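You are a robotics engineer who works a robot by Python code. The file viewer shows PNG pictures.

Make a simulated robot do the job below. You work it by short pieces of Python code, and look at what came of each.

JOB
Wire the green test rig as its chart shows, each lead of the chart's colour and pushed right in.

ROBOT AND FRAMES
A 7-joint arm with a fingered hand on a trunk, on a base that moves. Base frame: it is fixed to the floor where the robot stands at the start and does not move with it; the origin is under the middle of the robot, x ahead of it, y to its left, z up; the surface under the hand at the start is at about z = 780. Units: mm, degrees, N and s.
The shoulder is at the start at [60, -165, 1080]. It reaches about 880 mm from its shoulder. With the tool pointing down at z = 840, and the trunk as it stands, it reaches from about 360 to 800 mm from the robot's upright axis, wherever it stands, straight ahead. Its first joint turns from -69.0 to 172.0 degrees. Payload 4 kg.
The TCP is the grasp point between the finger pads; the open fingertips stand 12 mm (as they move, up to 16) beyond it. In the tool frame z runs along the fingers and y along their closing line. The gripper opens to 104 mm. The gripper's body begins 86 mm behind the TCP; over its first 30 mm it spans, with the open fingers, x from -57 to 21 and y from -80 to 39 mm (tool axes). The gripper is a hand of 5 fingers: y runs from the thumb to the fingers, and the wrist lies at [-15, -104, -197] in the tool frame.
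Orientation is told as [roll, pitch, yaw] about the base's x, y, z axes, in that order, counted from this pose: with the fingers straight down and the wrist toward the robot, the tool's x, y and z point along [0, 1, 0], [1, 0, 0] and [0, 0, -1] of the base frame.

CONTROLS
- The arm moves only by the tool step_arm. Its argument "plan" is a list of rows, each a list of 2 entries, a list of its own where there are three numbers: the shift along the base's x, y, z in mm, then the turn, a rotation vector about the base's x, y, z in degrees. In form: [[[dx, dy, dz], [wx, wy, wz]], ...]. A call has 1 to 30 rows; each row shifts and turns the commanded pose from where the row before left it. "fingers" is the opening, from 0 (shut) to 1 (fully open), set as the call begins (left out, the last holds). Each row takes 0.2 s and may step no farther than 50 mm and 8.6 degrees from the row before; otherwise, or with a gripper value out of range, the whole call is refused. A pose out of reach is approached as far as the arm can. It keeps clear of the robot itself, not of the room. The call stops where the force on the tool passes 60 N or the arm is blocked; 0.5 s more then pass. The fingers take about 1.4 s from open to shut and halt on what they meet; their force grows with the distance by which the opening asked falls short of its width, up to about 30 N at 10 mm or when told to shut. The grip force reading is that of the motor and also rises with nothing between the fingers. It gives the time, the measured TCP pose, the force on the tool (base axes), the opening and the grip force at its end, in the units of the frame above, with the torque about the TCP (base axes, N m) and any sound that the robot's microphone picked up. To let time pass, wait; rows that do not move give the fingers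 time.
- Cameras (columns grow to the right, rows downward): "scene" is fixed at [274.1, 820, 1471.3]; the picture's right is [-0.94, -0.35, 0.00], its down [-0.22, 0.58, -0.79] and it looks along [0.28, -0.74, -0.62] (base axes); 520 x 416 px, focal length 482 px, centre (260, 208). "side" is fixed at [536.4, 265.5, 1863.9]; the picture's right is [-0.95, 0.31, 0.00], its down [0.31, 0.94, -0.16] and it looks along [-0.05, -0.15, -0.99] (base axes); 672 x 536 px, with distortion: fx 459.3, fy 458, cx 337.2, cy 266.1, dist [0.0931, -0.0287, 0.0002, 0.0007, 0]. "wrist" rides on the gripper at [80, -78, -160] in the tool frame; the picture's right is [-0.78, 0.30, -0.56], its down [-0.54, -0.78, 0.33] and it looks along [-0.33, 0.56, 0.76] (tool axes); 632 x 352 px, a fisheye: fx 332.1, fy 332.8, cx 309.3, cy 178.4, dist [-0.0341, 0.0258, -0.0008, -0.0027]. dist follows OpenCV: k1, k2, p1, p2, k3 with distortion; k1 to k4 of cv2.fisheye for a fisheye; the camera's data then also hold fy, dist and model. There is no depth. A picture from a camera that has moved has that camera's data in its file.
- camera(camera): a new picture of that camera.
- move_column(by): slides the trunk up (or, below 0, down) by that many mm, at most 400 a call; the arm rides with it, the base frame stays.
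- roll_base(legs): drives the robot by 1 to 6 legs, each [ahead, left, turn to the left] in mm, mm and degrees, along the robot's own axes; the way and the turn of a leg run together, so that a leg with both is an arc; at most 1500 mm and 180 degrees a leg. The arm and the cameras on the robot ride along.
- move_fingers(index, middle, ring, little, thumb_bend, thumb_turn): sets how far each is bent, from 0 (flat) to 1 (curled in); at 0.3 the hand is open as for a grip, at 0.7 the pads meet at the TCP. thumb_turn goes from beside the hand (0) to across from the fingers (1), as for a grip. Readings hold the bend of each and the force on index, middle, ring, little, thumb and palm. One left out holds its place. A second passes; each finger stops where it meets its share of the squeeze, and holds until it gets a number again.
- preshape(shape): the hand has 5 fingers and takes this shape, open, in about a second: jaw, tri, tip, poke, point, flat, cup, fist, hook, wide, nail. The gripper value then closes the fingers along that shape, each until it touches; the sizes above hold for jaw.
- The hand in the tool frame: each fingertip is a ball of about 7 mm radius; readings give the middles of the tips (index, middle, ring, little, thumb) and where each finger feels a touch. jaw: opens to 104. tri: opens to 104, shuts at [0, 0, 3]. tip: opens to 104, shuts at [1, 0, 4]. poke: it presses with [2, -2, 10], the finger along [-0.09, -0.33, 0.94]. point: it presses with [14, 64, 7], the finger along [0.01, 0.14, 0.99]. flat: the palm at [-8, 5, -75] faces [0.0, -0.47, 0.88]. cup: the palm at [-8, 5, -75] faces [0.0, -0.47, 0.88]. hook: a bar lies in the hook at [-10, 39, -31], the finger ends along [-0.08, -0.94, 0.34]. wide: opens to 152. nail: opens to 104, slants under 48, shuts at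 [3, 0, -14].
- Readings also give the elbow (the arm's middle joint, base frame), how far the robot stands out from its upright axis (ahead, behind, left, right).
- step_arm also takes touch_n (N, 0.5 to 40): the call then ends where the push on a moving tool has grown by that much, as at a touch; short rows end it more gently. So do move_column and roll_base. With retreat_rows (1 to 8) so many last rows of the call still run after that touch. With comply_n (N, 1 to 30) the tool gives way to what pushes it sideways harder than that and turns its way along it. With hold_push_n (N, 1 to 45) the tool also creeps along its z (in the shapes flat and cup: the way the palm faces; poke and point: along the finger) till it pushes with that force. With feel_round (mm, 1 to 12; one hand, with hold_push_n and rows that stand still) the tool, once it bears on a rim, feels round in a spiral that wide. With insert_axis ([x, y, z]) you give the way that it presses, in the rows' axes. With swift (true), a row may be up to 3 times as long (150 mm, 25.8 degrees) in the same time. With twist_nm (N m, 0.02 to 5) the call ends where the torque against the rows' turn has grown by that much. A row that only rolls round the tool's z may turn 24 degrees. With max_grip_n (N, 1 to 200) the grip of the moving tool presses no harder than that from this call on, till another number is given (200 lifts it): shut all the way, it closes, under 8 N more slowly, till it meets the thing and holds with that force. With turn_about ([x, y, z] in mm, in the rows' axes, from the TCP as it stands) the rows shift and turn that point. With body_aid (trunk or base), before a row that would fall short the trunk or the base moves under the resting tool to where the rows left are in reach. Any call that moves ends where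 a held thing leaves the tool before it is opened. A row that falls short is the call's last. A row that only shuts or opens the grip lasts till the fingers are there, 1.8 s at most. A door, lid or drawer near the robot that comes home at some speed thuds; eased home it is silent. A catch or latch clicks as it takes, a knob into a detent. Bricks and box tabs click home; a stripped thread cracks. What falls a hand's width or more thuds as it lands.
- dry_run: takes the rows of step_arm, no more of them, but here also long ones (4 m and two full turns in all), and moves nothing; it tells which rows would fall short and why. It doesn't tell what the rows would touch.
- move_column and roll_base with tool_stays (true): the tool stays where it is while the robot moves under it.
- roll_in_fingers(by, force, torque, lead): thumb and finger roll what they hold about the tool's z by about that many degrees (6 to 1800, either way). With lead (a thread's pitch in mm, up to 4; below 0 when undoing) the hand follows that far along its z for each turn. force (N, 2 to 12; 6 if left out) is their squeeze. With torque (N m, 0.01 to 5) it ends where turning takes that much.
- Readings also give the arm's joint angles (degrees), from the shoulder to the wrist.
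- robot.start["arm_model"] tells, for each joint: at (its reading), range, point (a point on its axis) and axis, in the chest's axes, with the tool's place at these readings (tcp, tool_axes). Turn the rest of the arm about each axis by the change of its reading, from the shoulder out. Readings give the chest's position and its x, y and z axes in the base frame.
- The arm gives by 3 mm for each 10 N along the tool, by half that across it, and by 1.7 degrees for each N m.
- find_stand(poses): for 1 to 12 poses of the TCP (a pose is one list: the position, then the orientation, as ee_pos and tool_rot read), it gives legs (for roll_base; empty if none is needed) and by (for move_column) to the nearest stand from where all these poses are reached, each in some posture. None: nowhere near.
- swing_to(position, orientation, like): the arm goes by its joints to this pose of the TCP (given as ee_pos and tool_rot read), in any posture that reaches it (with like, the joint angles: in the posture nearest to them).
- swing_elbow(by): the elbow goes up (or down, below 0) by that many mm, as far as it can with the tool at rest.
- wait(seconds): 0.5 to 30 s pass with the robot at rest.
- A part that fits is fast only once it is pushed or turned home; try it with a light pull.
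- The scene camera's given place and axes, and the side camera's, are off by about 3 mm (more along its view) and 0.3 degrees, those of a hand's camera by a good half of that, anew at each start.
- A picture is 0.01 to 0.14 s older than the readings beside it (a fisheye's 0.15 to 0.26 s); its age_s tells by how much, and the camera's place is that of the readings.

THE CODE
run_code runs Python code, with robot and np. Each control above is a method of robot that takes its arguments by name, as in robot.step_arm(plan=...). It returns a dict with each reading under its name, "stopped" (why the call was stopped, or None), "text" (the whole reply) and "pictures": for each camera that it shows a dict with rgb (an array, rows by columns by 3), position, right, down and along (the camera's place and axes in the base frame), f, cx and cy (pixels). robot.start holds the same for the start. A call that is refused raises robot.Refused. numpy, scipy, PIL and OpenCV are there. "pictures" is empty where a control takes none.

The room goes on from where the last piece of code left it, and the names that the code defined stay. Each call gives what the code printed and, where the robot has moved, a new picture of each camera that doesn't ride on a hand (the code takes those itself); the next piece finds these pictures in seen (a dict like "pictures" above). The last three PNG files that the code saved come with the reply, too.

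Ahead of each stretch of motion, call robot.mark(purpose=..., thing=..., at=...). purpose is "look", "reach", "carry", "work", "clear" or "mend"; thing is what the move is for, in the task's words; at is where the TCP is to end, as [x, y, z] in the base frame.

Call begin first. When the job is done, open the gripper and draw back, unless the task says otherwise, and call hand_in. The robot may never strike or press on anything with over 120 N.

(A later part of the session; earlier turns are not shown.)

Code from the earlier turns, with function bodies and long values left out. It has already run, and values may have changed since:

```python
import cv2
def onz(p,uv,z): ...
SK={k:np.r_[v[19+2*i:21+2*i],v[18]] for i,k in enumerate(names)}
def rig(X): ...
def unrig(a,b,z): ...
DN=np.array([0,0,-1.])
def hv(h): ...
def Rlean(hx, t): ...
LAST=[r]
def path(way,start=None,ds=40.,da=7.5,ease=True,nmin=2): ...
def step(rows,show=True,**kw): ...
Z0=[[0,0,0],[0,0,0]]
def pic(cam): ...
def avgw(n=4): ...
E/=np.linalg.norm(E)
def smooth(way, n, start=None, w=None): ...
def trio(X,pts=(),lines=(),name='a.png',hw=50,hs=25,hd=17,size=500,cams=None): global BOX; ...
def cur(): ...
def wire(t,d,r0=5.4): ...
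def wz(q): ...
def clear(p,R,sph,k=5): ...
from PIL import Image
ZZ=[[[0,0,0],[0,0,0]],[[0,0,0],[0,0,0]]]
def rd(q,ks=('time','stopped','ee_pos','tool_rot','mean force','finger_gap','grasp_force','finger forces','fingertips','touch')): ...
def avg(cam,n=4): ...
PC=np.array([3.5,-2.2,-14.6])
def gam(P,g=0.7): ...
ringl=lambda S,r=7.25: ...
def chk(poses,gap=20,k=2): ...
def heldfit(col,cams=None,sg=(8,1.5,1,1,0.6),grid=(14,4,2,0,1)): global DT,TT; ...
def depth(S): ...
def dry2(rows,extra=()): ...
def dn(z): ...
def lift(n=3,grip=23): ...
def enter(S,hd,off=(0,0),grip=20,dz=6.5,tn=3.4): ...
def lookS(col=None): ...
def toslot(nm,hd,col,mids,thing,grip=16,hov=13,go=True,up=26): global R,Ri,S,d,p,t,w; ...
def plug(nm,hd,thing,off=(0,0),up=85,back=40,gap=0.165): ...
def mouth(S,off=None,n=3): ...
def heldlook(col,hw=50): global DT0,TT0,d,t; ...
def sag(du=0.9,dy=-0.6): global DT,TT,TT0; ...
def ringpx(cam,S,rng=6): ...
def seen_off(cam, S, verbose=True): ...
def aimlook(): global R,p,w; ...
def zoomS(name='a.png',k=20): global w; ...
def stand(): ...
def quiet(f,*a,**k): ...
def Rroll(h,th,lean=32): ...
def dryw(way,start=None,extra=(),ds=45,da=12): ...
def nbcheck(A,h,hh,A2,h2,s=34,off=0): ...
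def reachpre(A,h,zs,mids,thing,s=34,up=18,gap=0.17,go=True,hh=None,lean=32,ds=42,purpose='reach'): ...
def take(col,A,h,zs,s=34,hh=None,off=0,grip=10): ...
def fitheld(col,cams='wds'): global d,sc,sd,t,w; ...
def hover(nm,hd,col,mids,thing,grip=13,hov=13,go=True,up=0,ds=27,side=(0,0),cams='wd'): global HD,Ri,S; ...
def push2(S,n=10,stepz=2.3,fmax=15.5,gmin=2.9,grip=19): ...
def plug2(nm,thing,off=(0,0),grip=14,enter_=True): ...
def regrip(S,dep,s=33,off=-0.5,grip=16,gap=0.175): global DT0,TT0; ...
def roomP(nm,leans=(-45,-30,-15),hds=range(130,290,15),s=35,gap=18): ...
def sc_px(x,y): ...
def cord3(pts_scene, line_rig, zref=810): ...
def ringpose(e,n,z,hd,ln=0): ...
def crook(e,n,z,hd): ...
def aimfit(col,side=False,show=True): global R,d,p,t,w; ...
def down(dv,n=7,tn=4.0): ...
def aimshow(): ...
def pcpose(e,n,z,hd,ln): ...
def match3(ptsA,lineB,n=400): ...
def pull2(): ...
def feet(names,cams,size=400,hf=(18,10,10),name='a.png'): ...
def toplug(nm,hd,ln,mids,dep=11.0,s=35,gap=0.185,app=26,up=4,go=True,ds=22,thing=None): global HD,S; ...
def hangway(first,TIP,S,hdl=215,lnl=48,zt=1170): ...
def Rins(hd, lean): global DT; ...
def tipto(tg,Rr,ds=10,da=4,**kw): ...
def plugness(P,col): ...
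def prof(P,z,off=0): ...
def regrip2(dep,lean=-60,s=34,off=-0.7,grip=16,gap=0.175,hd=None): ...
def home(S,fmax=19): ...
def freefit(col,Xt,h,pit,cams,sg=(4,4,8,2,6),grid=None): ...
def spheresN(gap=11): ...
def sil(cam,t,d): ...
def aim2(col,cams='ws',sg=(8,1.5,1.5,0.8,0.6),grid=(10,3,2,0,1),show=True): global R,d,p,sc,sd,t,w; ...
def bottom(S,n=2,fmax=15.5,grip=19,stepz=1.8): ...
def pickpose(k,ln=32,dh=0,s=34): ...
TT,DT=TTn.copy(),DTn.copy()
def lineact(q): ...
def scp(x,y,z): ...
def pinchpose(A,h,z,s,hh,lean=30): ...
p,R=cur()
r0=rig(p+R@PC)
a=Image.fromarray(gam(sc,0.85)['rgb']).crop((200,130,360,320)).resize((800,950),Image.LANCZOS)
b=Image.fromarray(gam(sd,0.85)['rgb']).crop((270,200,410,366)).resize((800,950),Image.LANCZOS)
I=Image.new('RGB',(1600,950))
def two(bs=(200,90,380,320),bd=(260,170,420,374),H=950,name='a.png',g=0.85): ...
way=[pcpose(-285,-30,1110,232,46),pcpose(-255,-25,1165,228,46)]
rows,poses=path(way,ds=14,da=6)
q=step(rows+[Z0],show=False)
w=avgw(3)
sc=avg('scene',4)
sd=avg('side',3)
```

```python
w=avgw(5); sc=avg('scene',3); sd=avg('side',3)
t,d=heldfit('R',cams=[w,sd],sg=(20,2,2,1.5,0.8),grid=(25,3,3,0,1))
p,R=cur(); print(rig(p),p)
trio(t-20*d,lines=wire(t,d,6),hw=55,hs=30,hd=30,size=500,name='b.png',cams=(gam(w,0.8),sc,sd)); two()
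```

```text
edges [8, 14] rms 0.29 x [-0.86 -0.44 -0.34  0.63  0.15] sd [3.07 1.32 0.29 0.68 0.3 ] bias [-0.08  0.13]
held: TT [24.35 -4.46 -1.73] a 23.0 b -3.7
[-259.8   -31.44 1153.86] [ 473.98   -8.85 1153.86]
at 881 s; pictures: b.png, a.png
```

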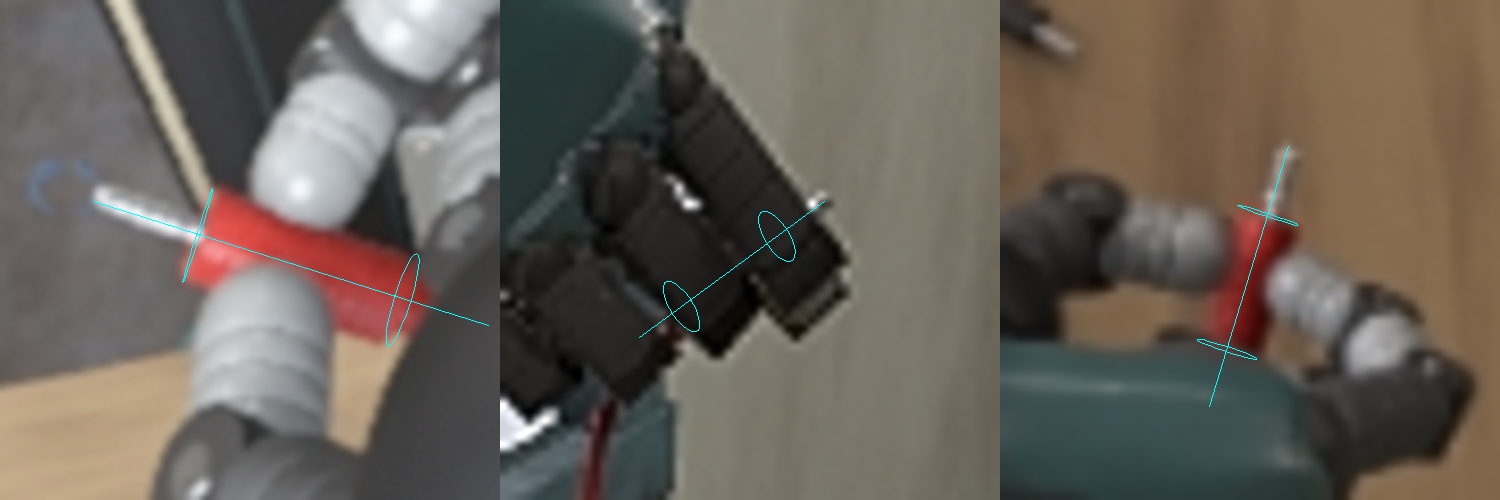

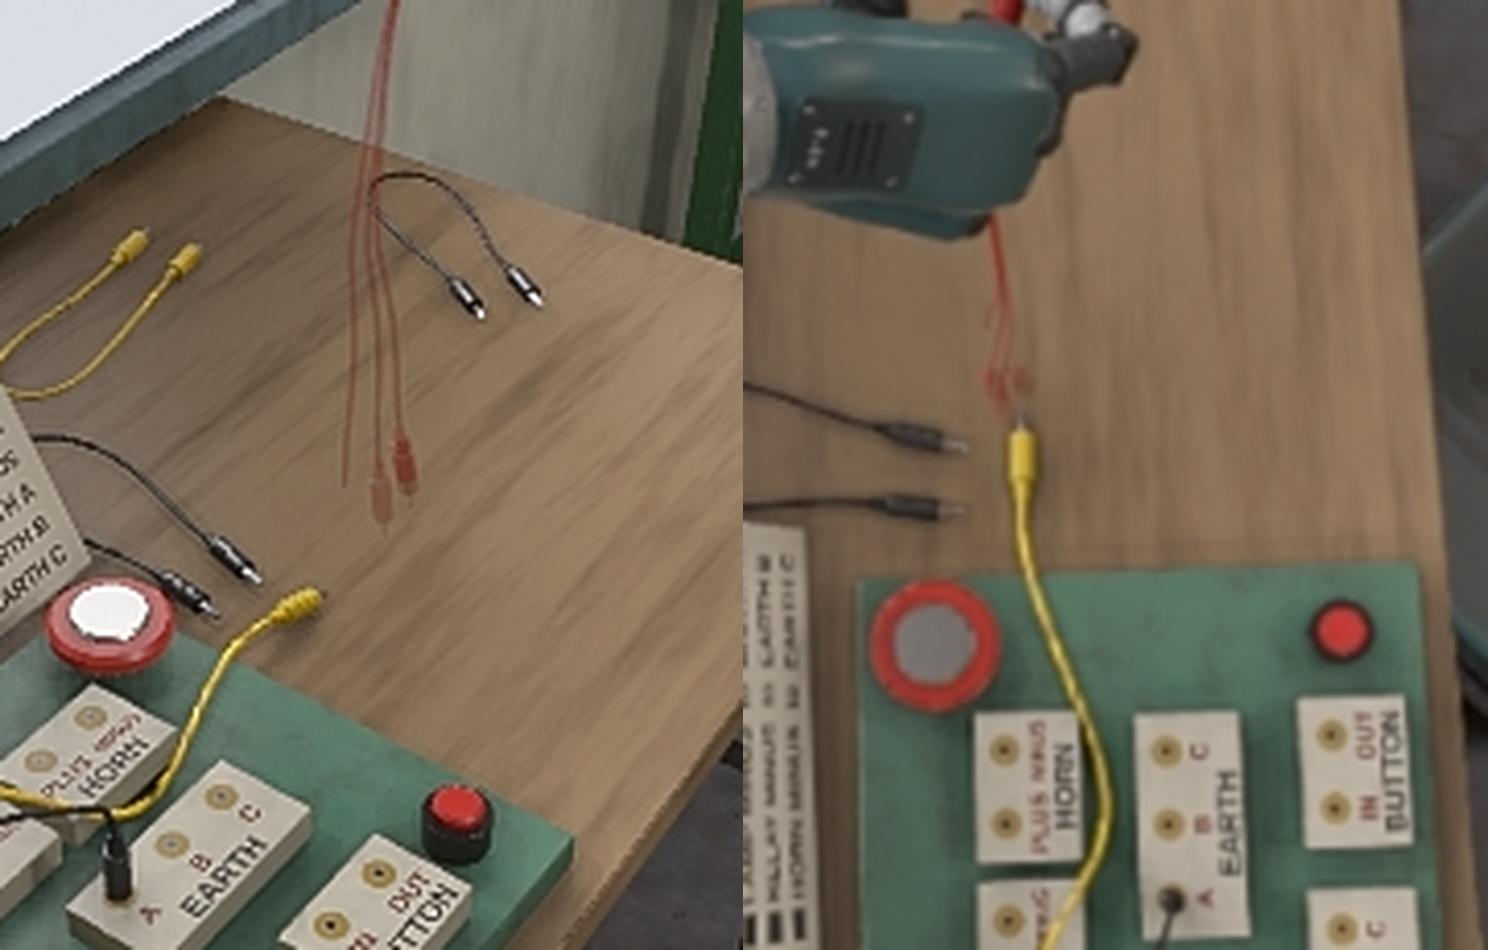

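```python
S=SK['FUSE_B']; HD=197
tgt=(unrig(-76,-85,1176)+48*hv(220),Rlean(220,46))
rows=smooth([tgt],12); print(len(rows),dry2(rows))
robot.mark(purpose='carry',thing='red lead for FUSE B',at=(S+[0,0,15]).tolist())
q=step(rows,show=False); q=robot.wait(seconds=4); LAST[0]=q
sc=avg('scene',5); sd=avg('side',5); two(bs=(200,130,380,360),bd=(280,200,440,404))
```

```text
12 True
at 892 s; pictures: scene, side, a.png
```

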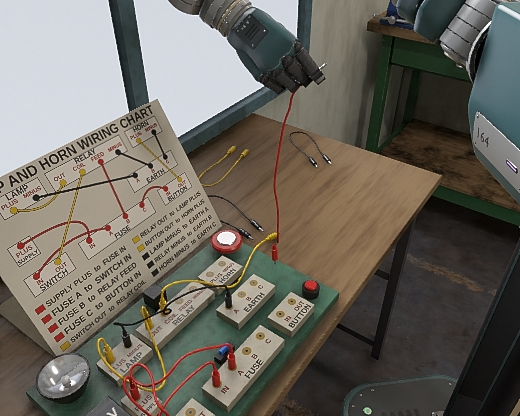

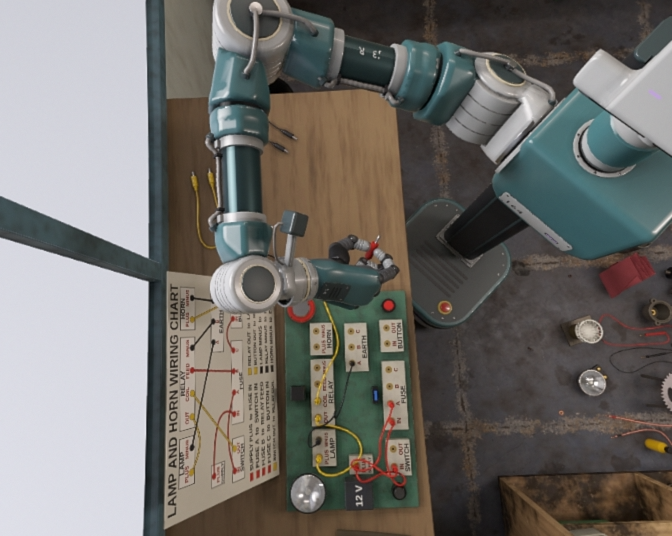

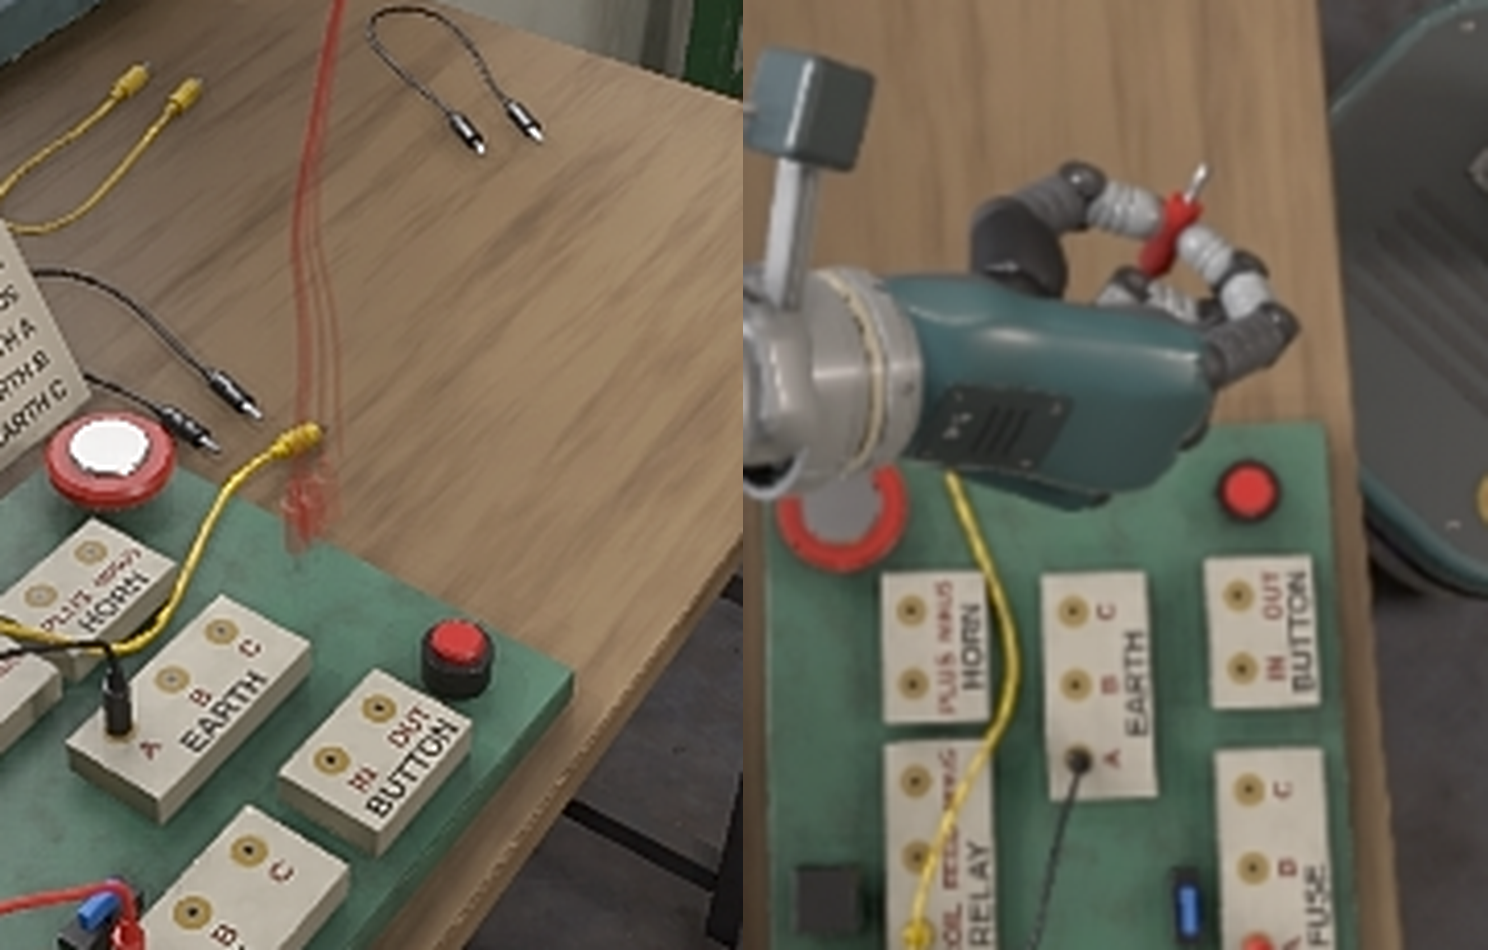

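```python
pts=[]
for i in range(8):
    c=pic('scene'); im=c['rgb'][238:272,262:292].astype(float); m=np.clip(im[...,0]-np.maximum(im[...,1],im[...,2])-60,0,None)
    m=cv2.erode(m,np.ones((3,3))); yy,xx=np.mgrid[238:272,262:292]; pts.append([(m*xx).sum()/m.sum(),(m*yy).sum()/m.sum()])
pts=np.array(pts); print(pts.round(1))
for z in (840,850,860): print(z,rig(onz(c,pts.mean(0),z)[0]))
p,R=cur(); print(rig(p),rig(p+R@TT-53*(R@DT)))
```

```text
[[277.2 250.7]
 [280.2 248.6]
 [281.4 248.5]
 [276.6 252.2]
 [275.7 251.9]
 [276.4 252. ]
 [277.3 251.4]
 [278.3 250.3]]
840 [-74.64 -77.53 840.  ]
850 [-65.82 -83.51 850.  ]
860 [-57.01 -89.49 860.  ]
[-115.39 -110.31 1176.2 ] [ -88.5   -91.08 1174.5 ]
at 896 s; pictures: scene, side
```

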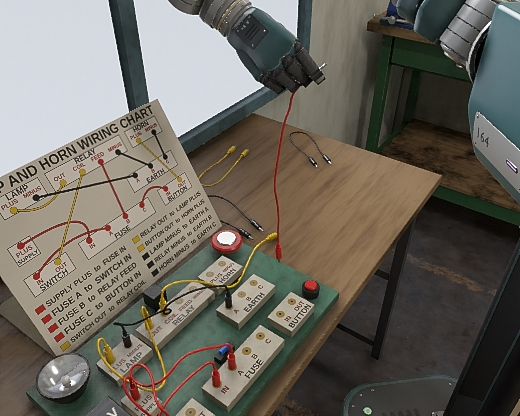

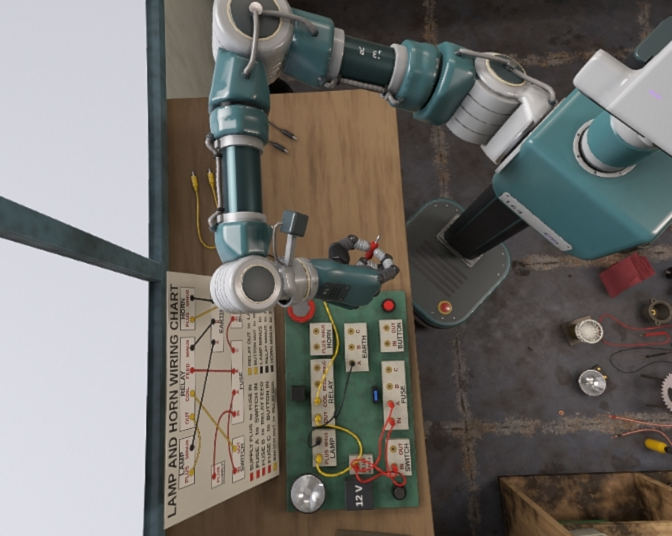

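```python
p,R=cur()
for hd in (190,197,205):
    Ri=Rins(hd,-64); print(hd,clear(S-[0,0,7]-Ri@TT,Ri,spheresN(7),4))
HD=200; Ri=Rins(HD,-64); pf=S+[0,0,7]-Ri@TT
way=[(p+[0,0,-22]+4*hv(44),R),(unrig(-72,-137,1118),Rlean(216,42)),(unrig(-5,-163,1045),Rlean(210,18)),(unrig(70,-168,950),Rlean(204,-28)),(pf+[0,0,35]-10*E,Rlean(HD,-58)),(pf,Ri)]
rows,poses=path(way,ds=26,da=7); chk(poses[1:],7); print(len(rows),dry2(rows,dn(16)))
q=step(rows+ZZ,show=False,max_grip_n=14); rd(q,('stopped','mean force','finger_gap','grasp_force','finger forces','touch'))
r_=aim2('R','wd',sg=(12,2,2,1.2,0.6),grid=(16,3,2,0,1)); two(bs=(180,200,360,400),bd=(280,240,440,444),name='b.png')
```

```text
190 [(8.9, 'iDIP', 'FUSE_A'), (9.5, 'tIP', 'FUSE'), (9.6, 'ttip', 'FUSE'), (11.3, 'itip', 'FUSE')]
197 [(9.5, 'tIP', 'FUSE'), (9.6, 'ttip', 'FUSE'), (11.3, 'itip', 'FUSE'), (12.5, 'iDIP', 'FUSE_A')]
205 [(9.5, 'tIP', 'FUSE'), (9.6, 'ttip', 'FUSE'), (11.3, 'itip', 'FUSE'), (13.5, 'iDIP', 'FUSE')]
least clearance [((14.0, 'iDIP', 'FUSE_A'), 19), ((16.5, 'iDIP', 'FUSE_A'), 18), ((32.2, 'iDIP', 'FUSE_A'), 17)]
20 True
stopped None; mean force [0.25, -0.15, -0.35]; finger_gap 4.9; grasp_force 6.2; finger forces [5.2, 0.0, 0.1, 0.0, 5.3, 0.0]; touch [[2.9, 2.9, -10.4], None, None, None, [0.8, -8.7, -9.5]]
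edges [6, 19] rms 0.58 x [-16.44   3.24   0.1    1.29  -0.35] sd [3.79 1.4  0.39 0.88 0.34] bias [-0.11  0.18]
held: TT [26.26 -3.34 -7.42] a 7.5 b 0.1
ring seen: side 1.6 along 39.4 score 0.13 | tip-S [-5.02 -1.38  8.67] | side as seen -3.6, along by model -4.6 | tilt 19
at 900 s; pictures: scene, side, a.png, b.png
```

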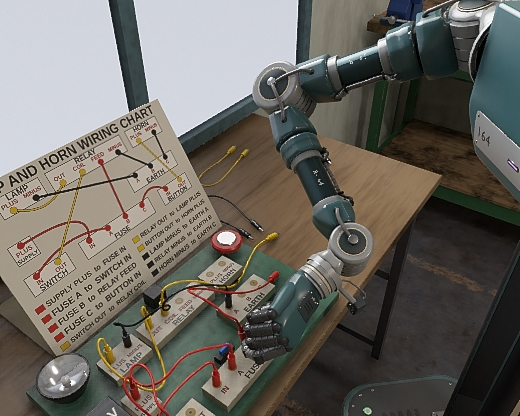

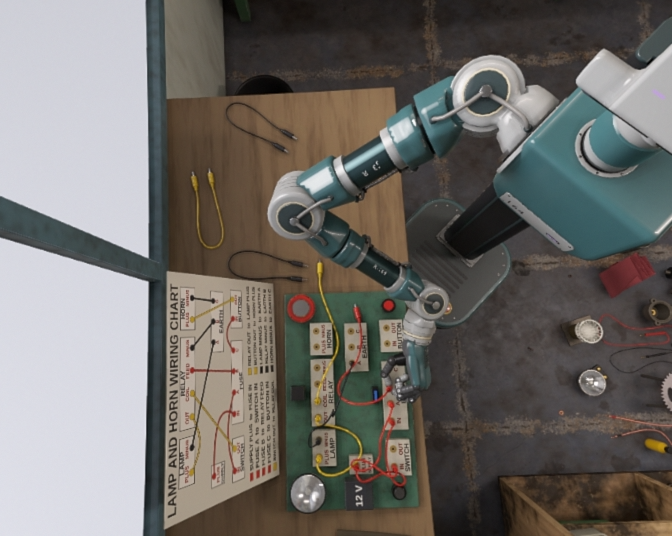

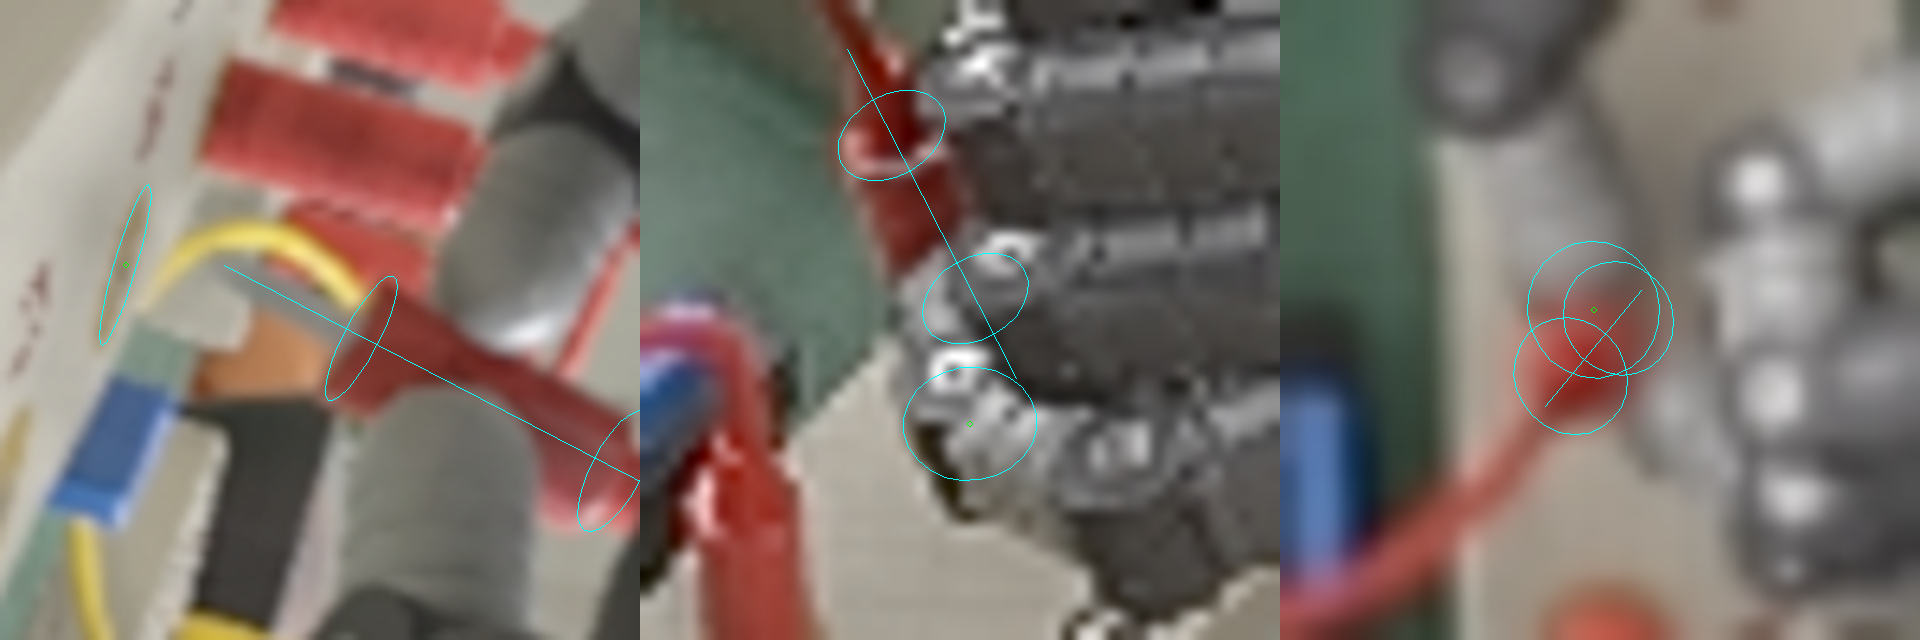

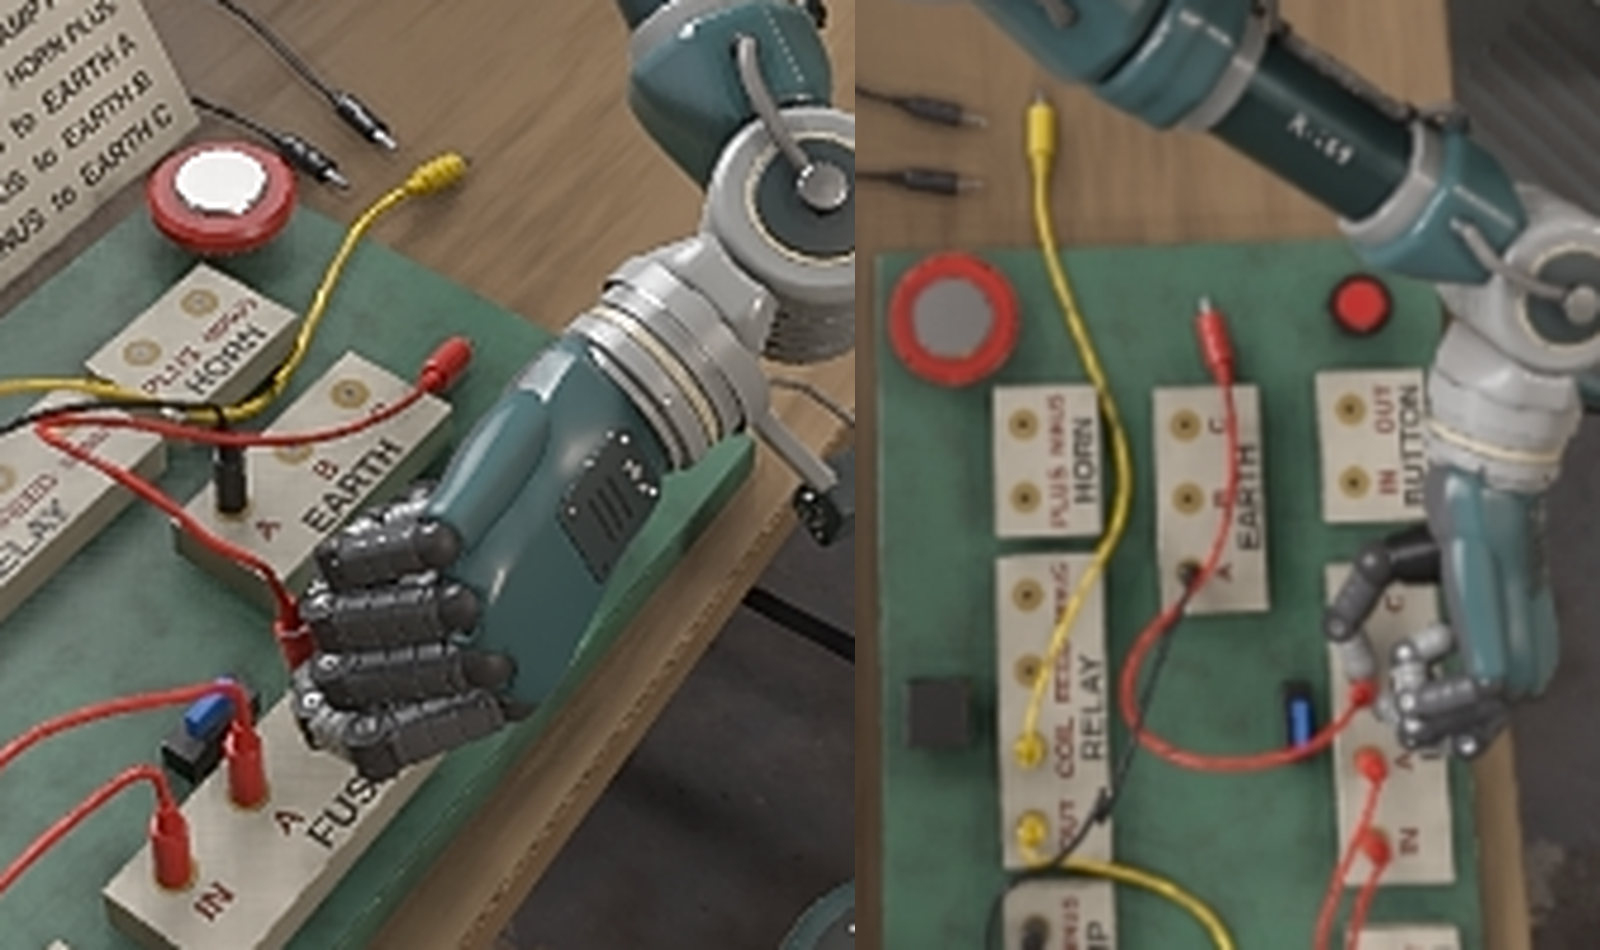

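```python
t,d=heldfit('R',cams=[w,sd,sc],sg=(20,3,2,2.5,1.0),grid=(20,4,2,2,1.5)); print(t-S)
for ln in (-64,-70,-74,-78):
    Ri=Rins(HD,ln); print(ln,clear(S-[0,0,7]-Ri@TT,Ri,spheresN(7),4))
trio(S+[0,0,18],lines=[[t,t-53*d],ringl(S)]+wire(t,d,6)[1:],pts=[S],hw=50,hs=22,hd=16,size=640,cams=(gam(w,0.8),gam(sc,0.65),gam(sd,0.75)))
```

```text
edges [6, 17, 14] rms 0.50 x [-13.86   3.81   1.05   1.96  -0.85] sd [2.32 1.29 0.34 0.58 0.28] bias [ 0.83 -0.04  0.15]
held: TT [26.74 -3.59 -5.55] a 10.1 b 0.6
[-3.57 -1.09  7.4 ]
-64 [(10.6, 'iDIP', 'FUSE_A'), (10.7, 'ttip', 'FUSE'), (10.8, 'itip', 'FUSE'), (11.5, 'itip', 'FUSE_A')]
-70 [(10.8, 'ttip', 'FUSE'), (11.0, 'itip', 'FUSE'), (11.3, 'iDIP', 'FUSE'), (11.8, 'tIP', 'FUSE')]
-74 [(7.5, 'cam', 'table'), (10.7, 'ttip', 'FUSE'), (10.8, 'iDIP', 'FUSE'), (11.0, 'itip', 'FUSE')]
-78 [(-0.5, 'cam', 'table'), (10.2, 'iDIP', 'FUSE'), (10.4, 'ttip', 'FUSE'), (10.6, 'tIP', 'FUSE')]
at 900 s; pictures: a.png
```

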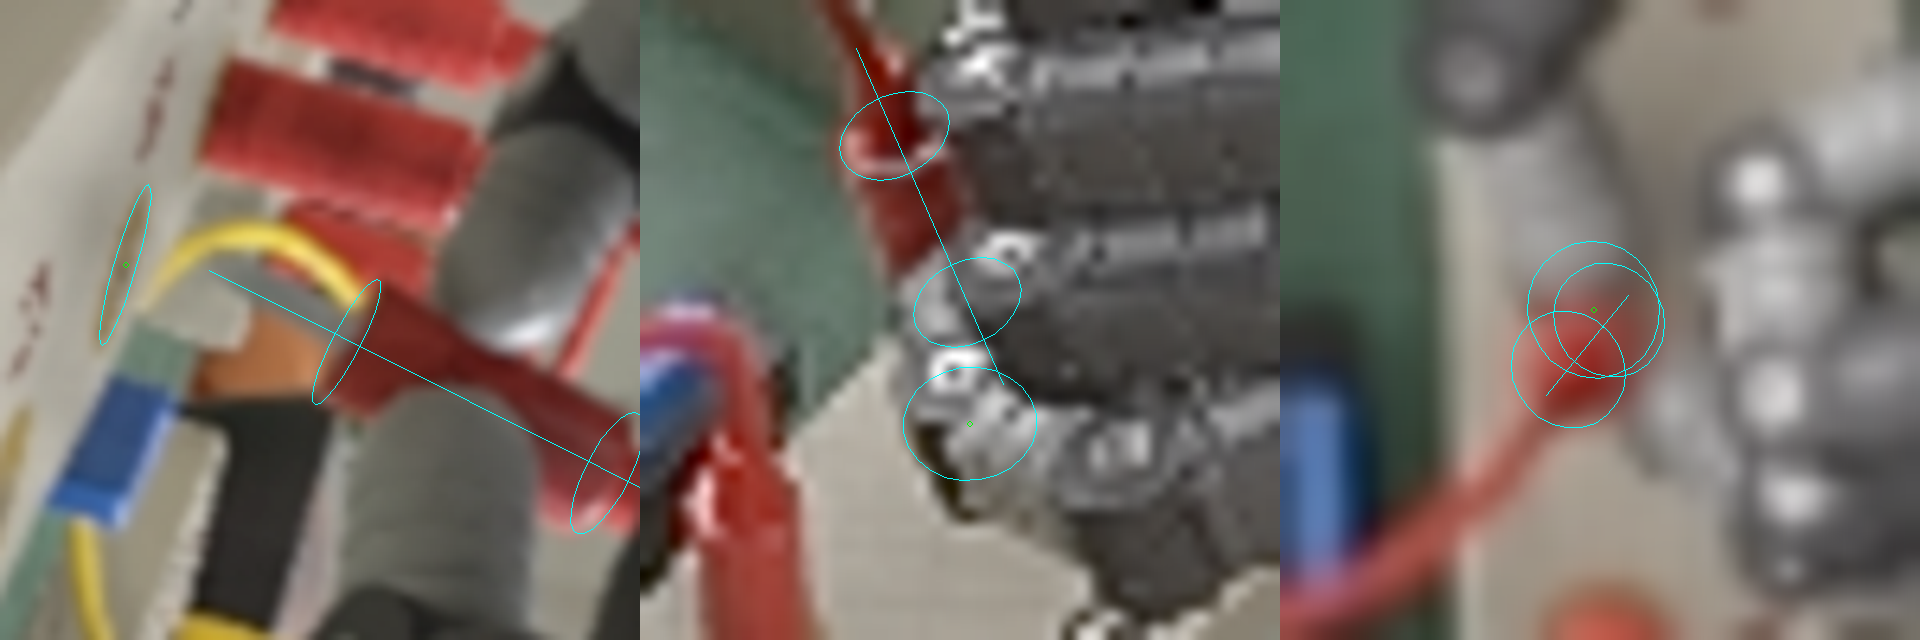

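```python
TT0,DT0=TT.copy(),DT.copy()
Ri=Rins(HD,-71); q=tipto(S+[0,0,3.5]-0.7*hv(HD),Ri,ds=4,da=3)
r_=aim2('R','wds',sg=(6,1.5,1.0,1.0,0.6),grid=(6,2,1,1,1))
```

```text
edges [8, 23, 18] rms 0.46 x [ 1.48  1.14 -0.84  0.54  0.31] sd [1.32 0.87 0.29 0.38 0.32] bias [ 0.36 -0.14  0.29]
held: TT [25.69 -2.83 -4.57] a 11.6 b 1.8
ring seen: side 4.1 along 241.7 score 0.14 | tip-S [-0.26  1.8   4.2 ] | side as seen -3.2, along by model 1.1 | tilt 8
at 901 s; pictures: scene, side, a.png
```

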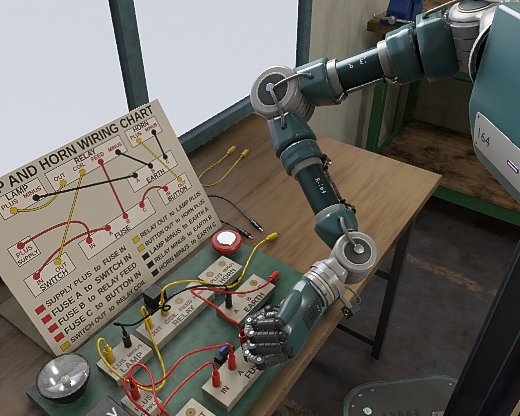

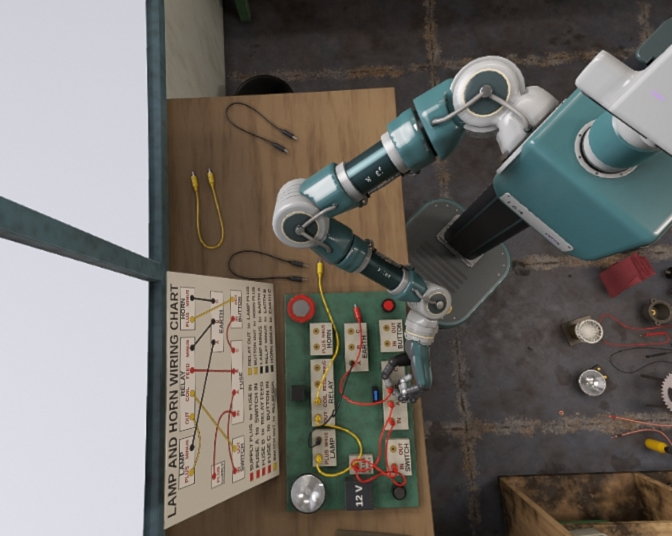

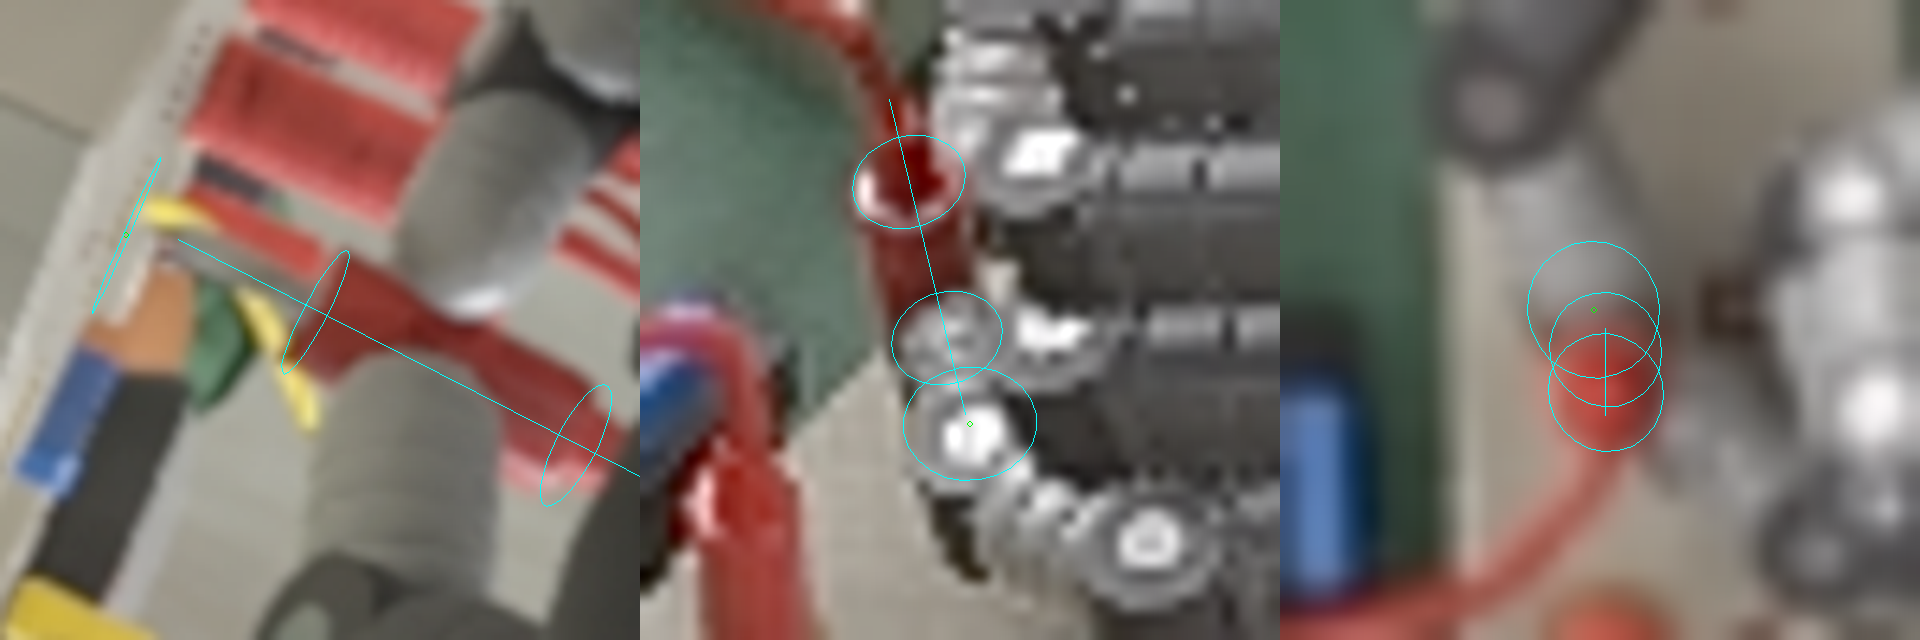

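```python
robot.mark(purpose='work',thing='red plug into FUSE B',at=(cur()[0]+[0,0,-17]).tolist())
q=step([[[0.3,-1.2,-1.5],[0,0,0]]]+dn(1.2)*7,touch_n=2.4,show=False); print(q['stopped'],q['wrist_force'],'depth %.1f'%depth(S),q['finger_gap'])
q=step(ZZ,show=False); lineact(q)
r_=aim2('R','wds',sg=(6,1.5,1.0,1.0,0.6),grid=(6,2,1,1,1))
```

```text
stopped in row 5: the force on the tool changed by as much as was asked; the commanded pose now lies on the row's line, as far along as the tool got [0.4, -0.1, -0.1] depth -0.4 4.0
F [0.16, -0.06, -0.2] gap 4.3 line near 15.8 index -26.6 | pinch near -3.9 index 2.4 up 25.0 | depth -0.5 []
edges [6, 22, 19] rms 0.43 x [3.15 0.63 0.01 0.93 0.29] sd [1.3  0.83 1.   0.32 0.2 ] bias [ 0.51 -0.2   0.2 ]
held: TT [26.31 -3.04 -3.32] a 13.2 b 1.3
ring seen: side -14.4 along -2119.7 score 0.16 | tip-S [ 0.21  1.72 -0.5 ] | side as seen 2.4, along by model 1.4 | tilt 6
at 903 s; pictures: scene, side, a.png
```

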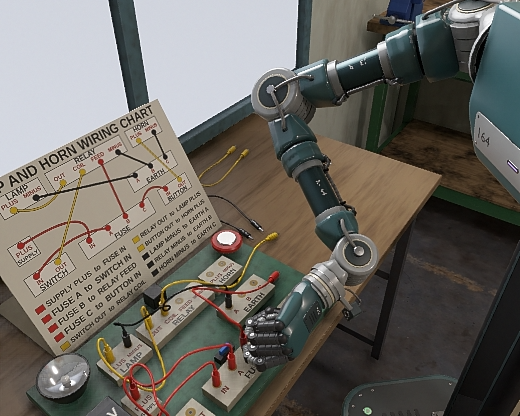

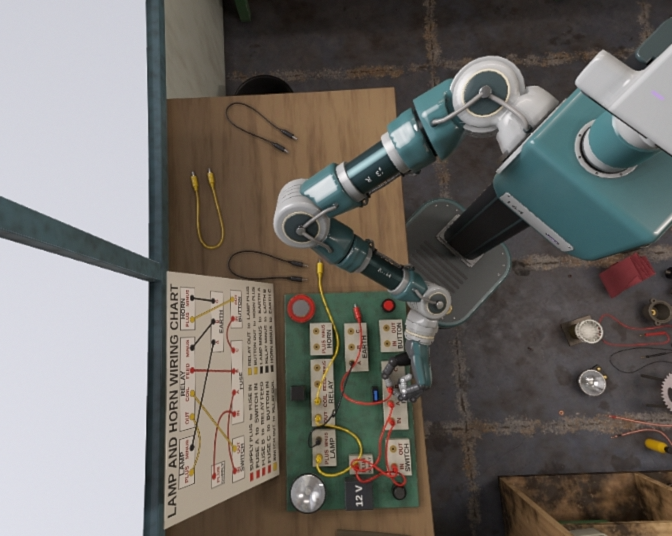

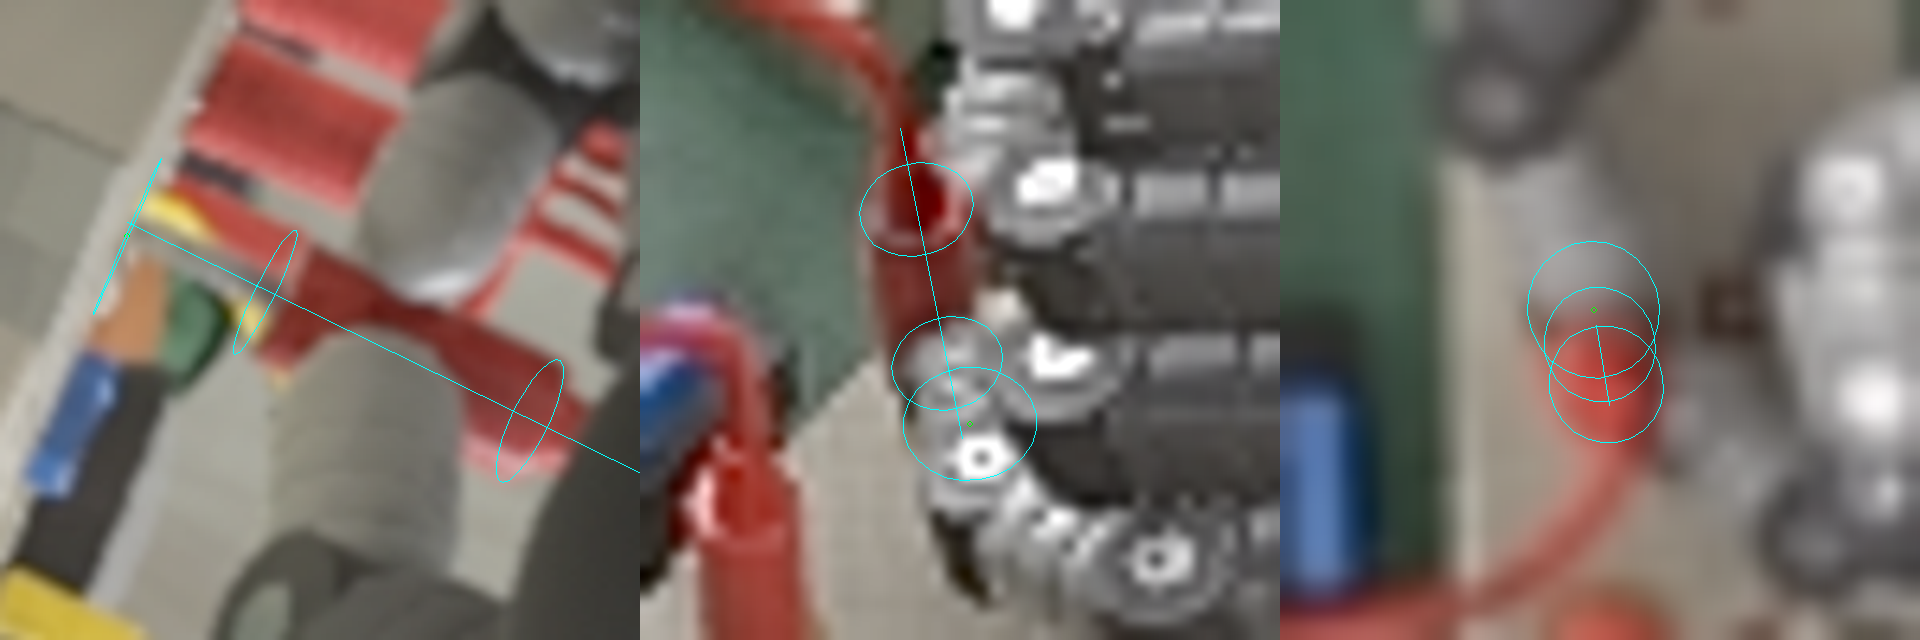

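```python
q=step([[[-0.5,-1.6,0],[0,0,0]],Z0],show=False); print(q['wrist_force'],q['finger_gap'])
q=step(dn(0.8)*6,touch_n=2.2,show=False); print(q['stopped'],q['wrist_force'],'depth %.1f'%depth(S),q['finger_gap'],q['grasp_force'])
r_=aim2('R','wds',sg=(6,1.5,2.0,1.0,0.6),grid=(6,2,3,1,1)); print(q.get('touch'))
```

```text
[-0.8, 0.6, -0.5] 4.3
None [0.9, -0.6, 1.9] depth 4.2 4.7 6.4
edges [8, 20, 12] rms 0.56 x [3.63 0.42 2.9  1.09 0.58] sd [1.24 0.83 0.3  0.35 0.22] bias [-0.1  -0.27 -0.34]
held: TT [29.04 -2.79 -2.28] a 13.7 b 1.0
ring seen: side 0.6 along -125.5 score 0.15 | tip-S [-1.21 -0.32 -7.15] | side as seen -2.4, along by model -1.1 | tilt 5
[[0.1, 4.1, -9.3], None, None, None, [0.8, -6.5, -9.4]]
at 906 s; pictures: scene, side, a.png
```

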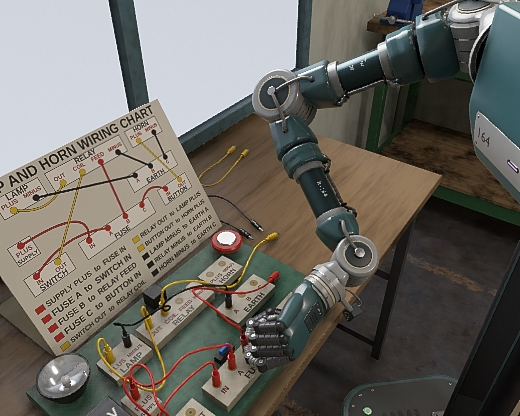

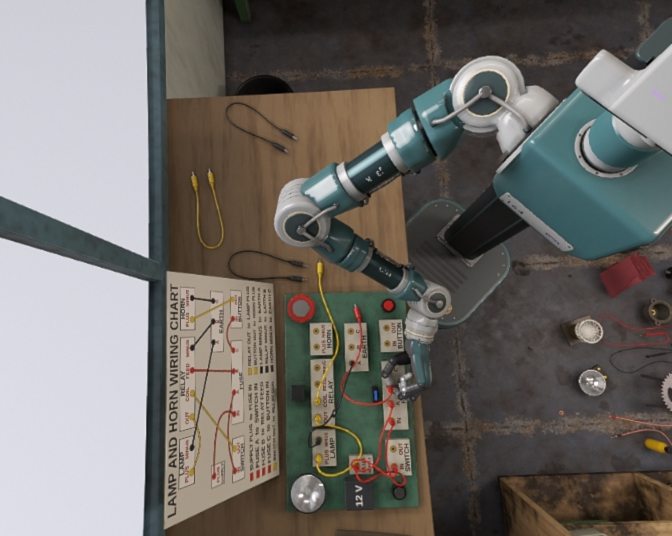

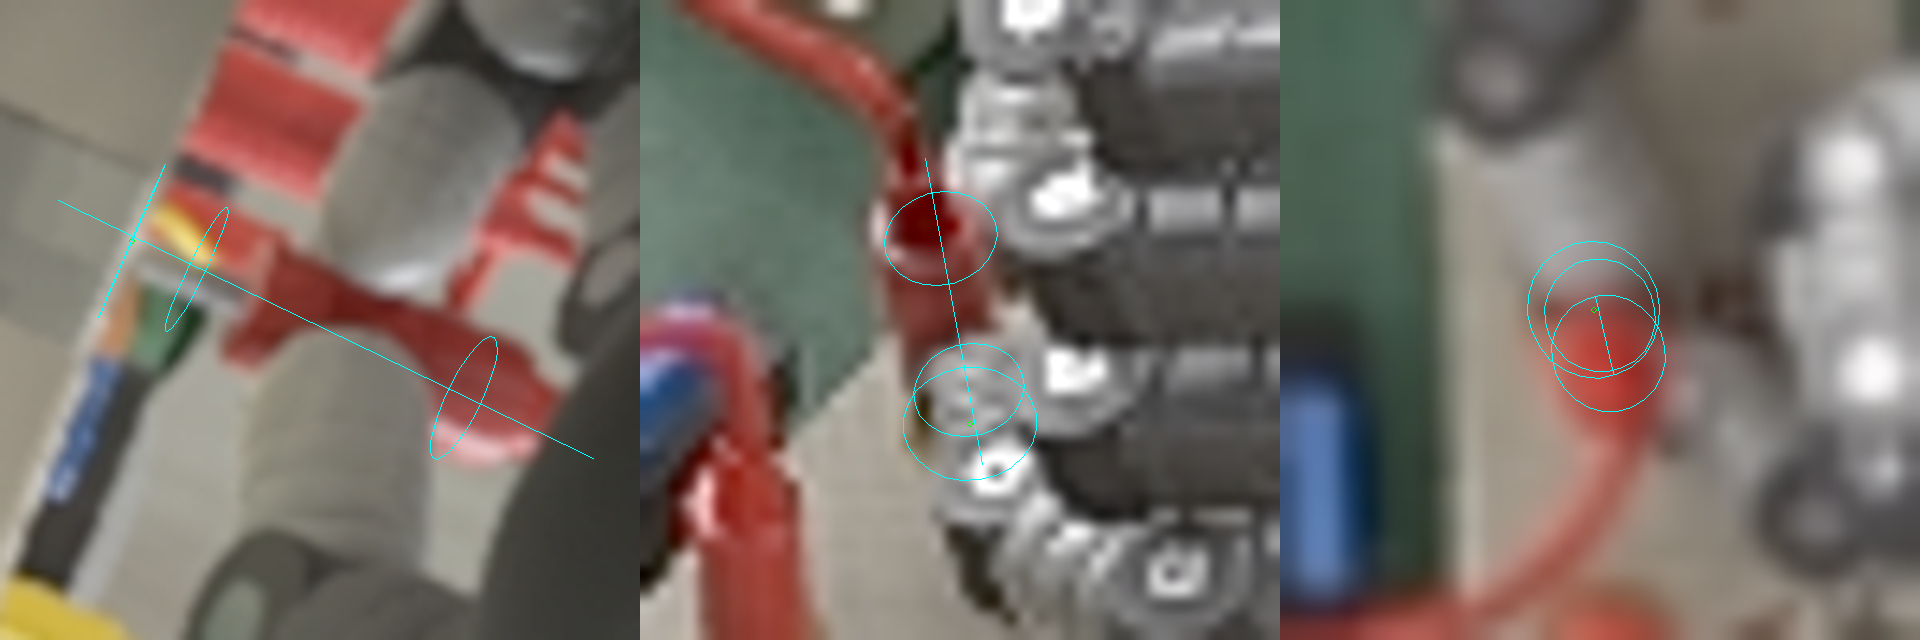

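```python
TT,DT=TT0.copy(),DT0.copy()
for i in range(4):
    q=step([[[-0.25,-0.1,-1.2],[0,0,0]]]+ZZ,show=False); lineact(q)
    if q['mean force'][2]>5.2 or q['finger_gap']<3.6: break
w=avgw(6); sc=avg('scene',8); sd=avg('side',6)
trio(S+[0,0,18],lines=wire(S-[0,0,6],DN,6)+[ringl(S)],pts=[S],hw=50,hs=22,hd=16,size=640,cams=(gam(w,0.8),gam(sc,0.65),gam(sd,0.75)))
```

```text
F [0.27, -0.94, 2.98] gap 4.3 line near -4.0 index -3.2 | pinch near -3.6 index 1.8 up 20.0 | depth 6.3 []
F [-0.47, -1.45, 4.0] gap 3.6 line near -1.0 index -2.5 | pinch near -4.4 index 1.4 up 19.6 | depth 6.5 []
F [-0.05, -2.0, 7.16] gap 3.5 line near -4.7 index 1.1 | pinch near -2.4 index 1.2 up 18.1 | depth 7.1 []
at 908 s; pictures: scene, side, a.png
```

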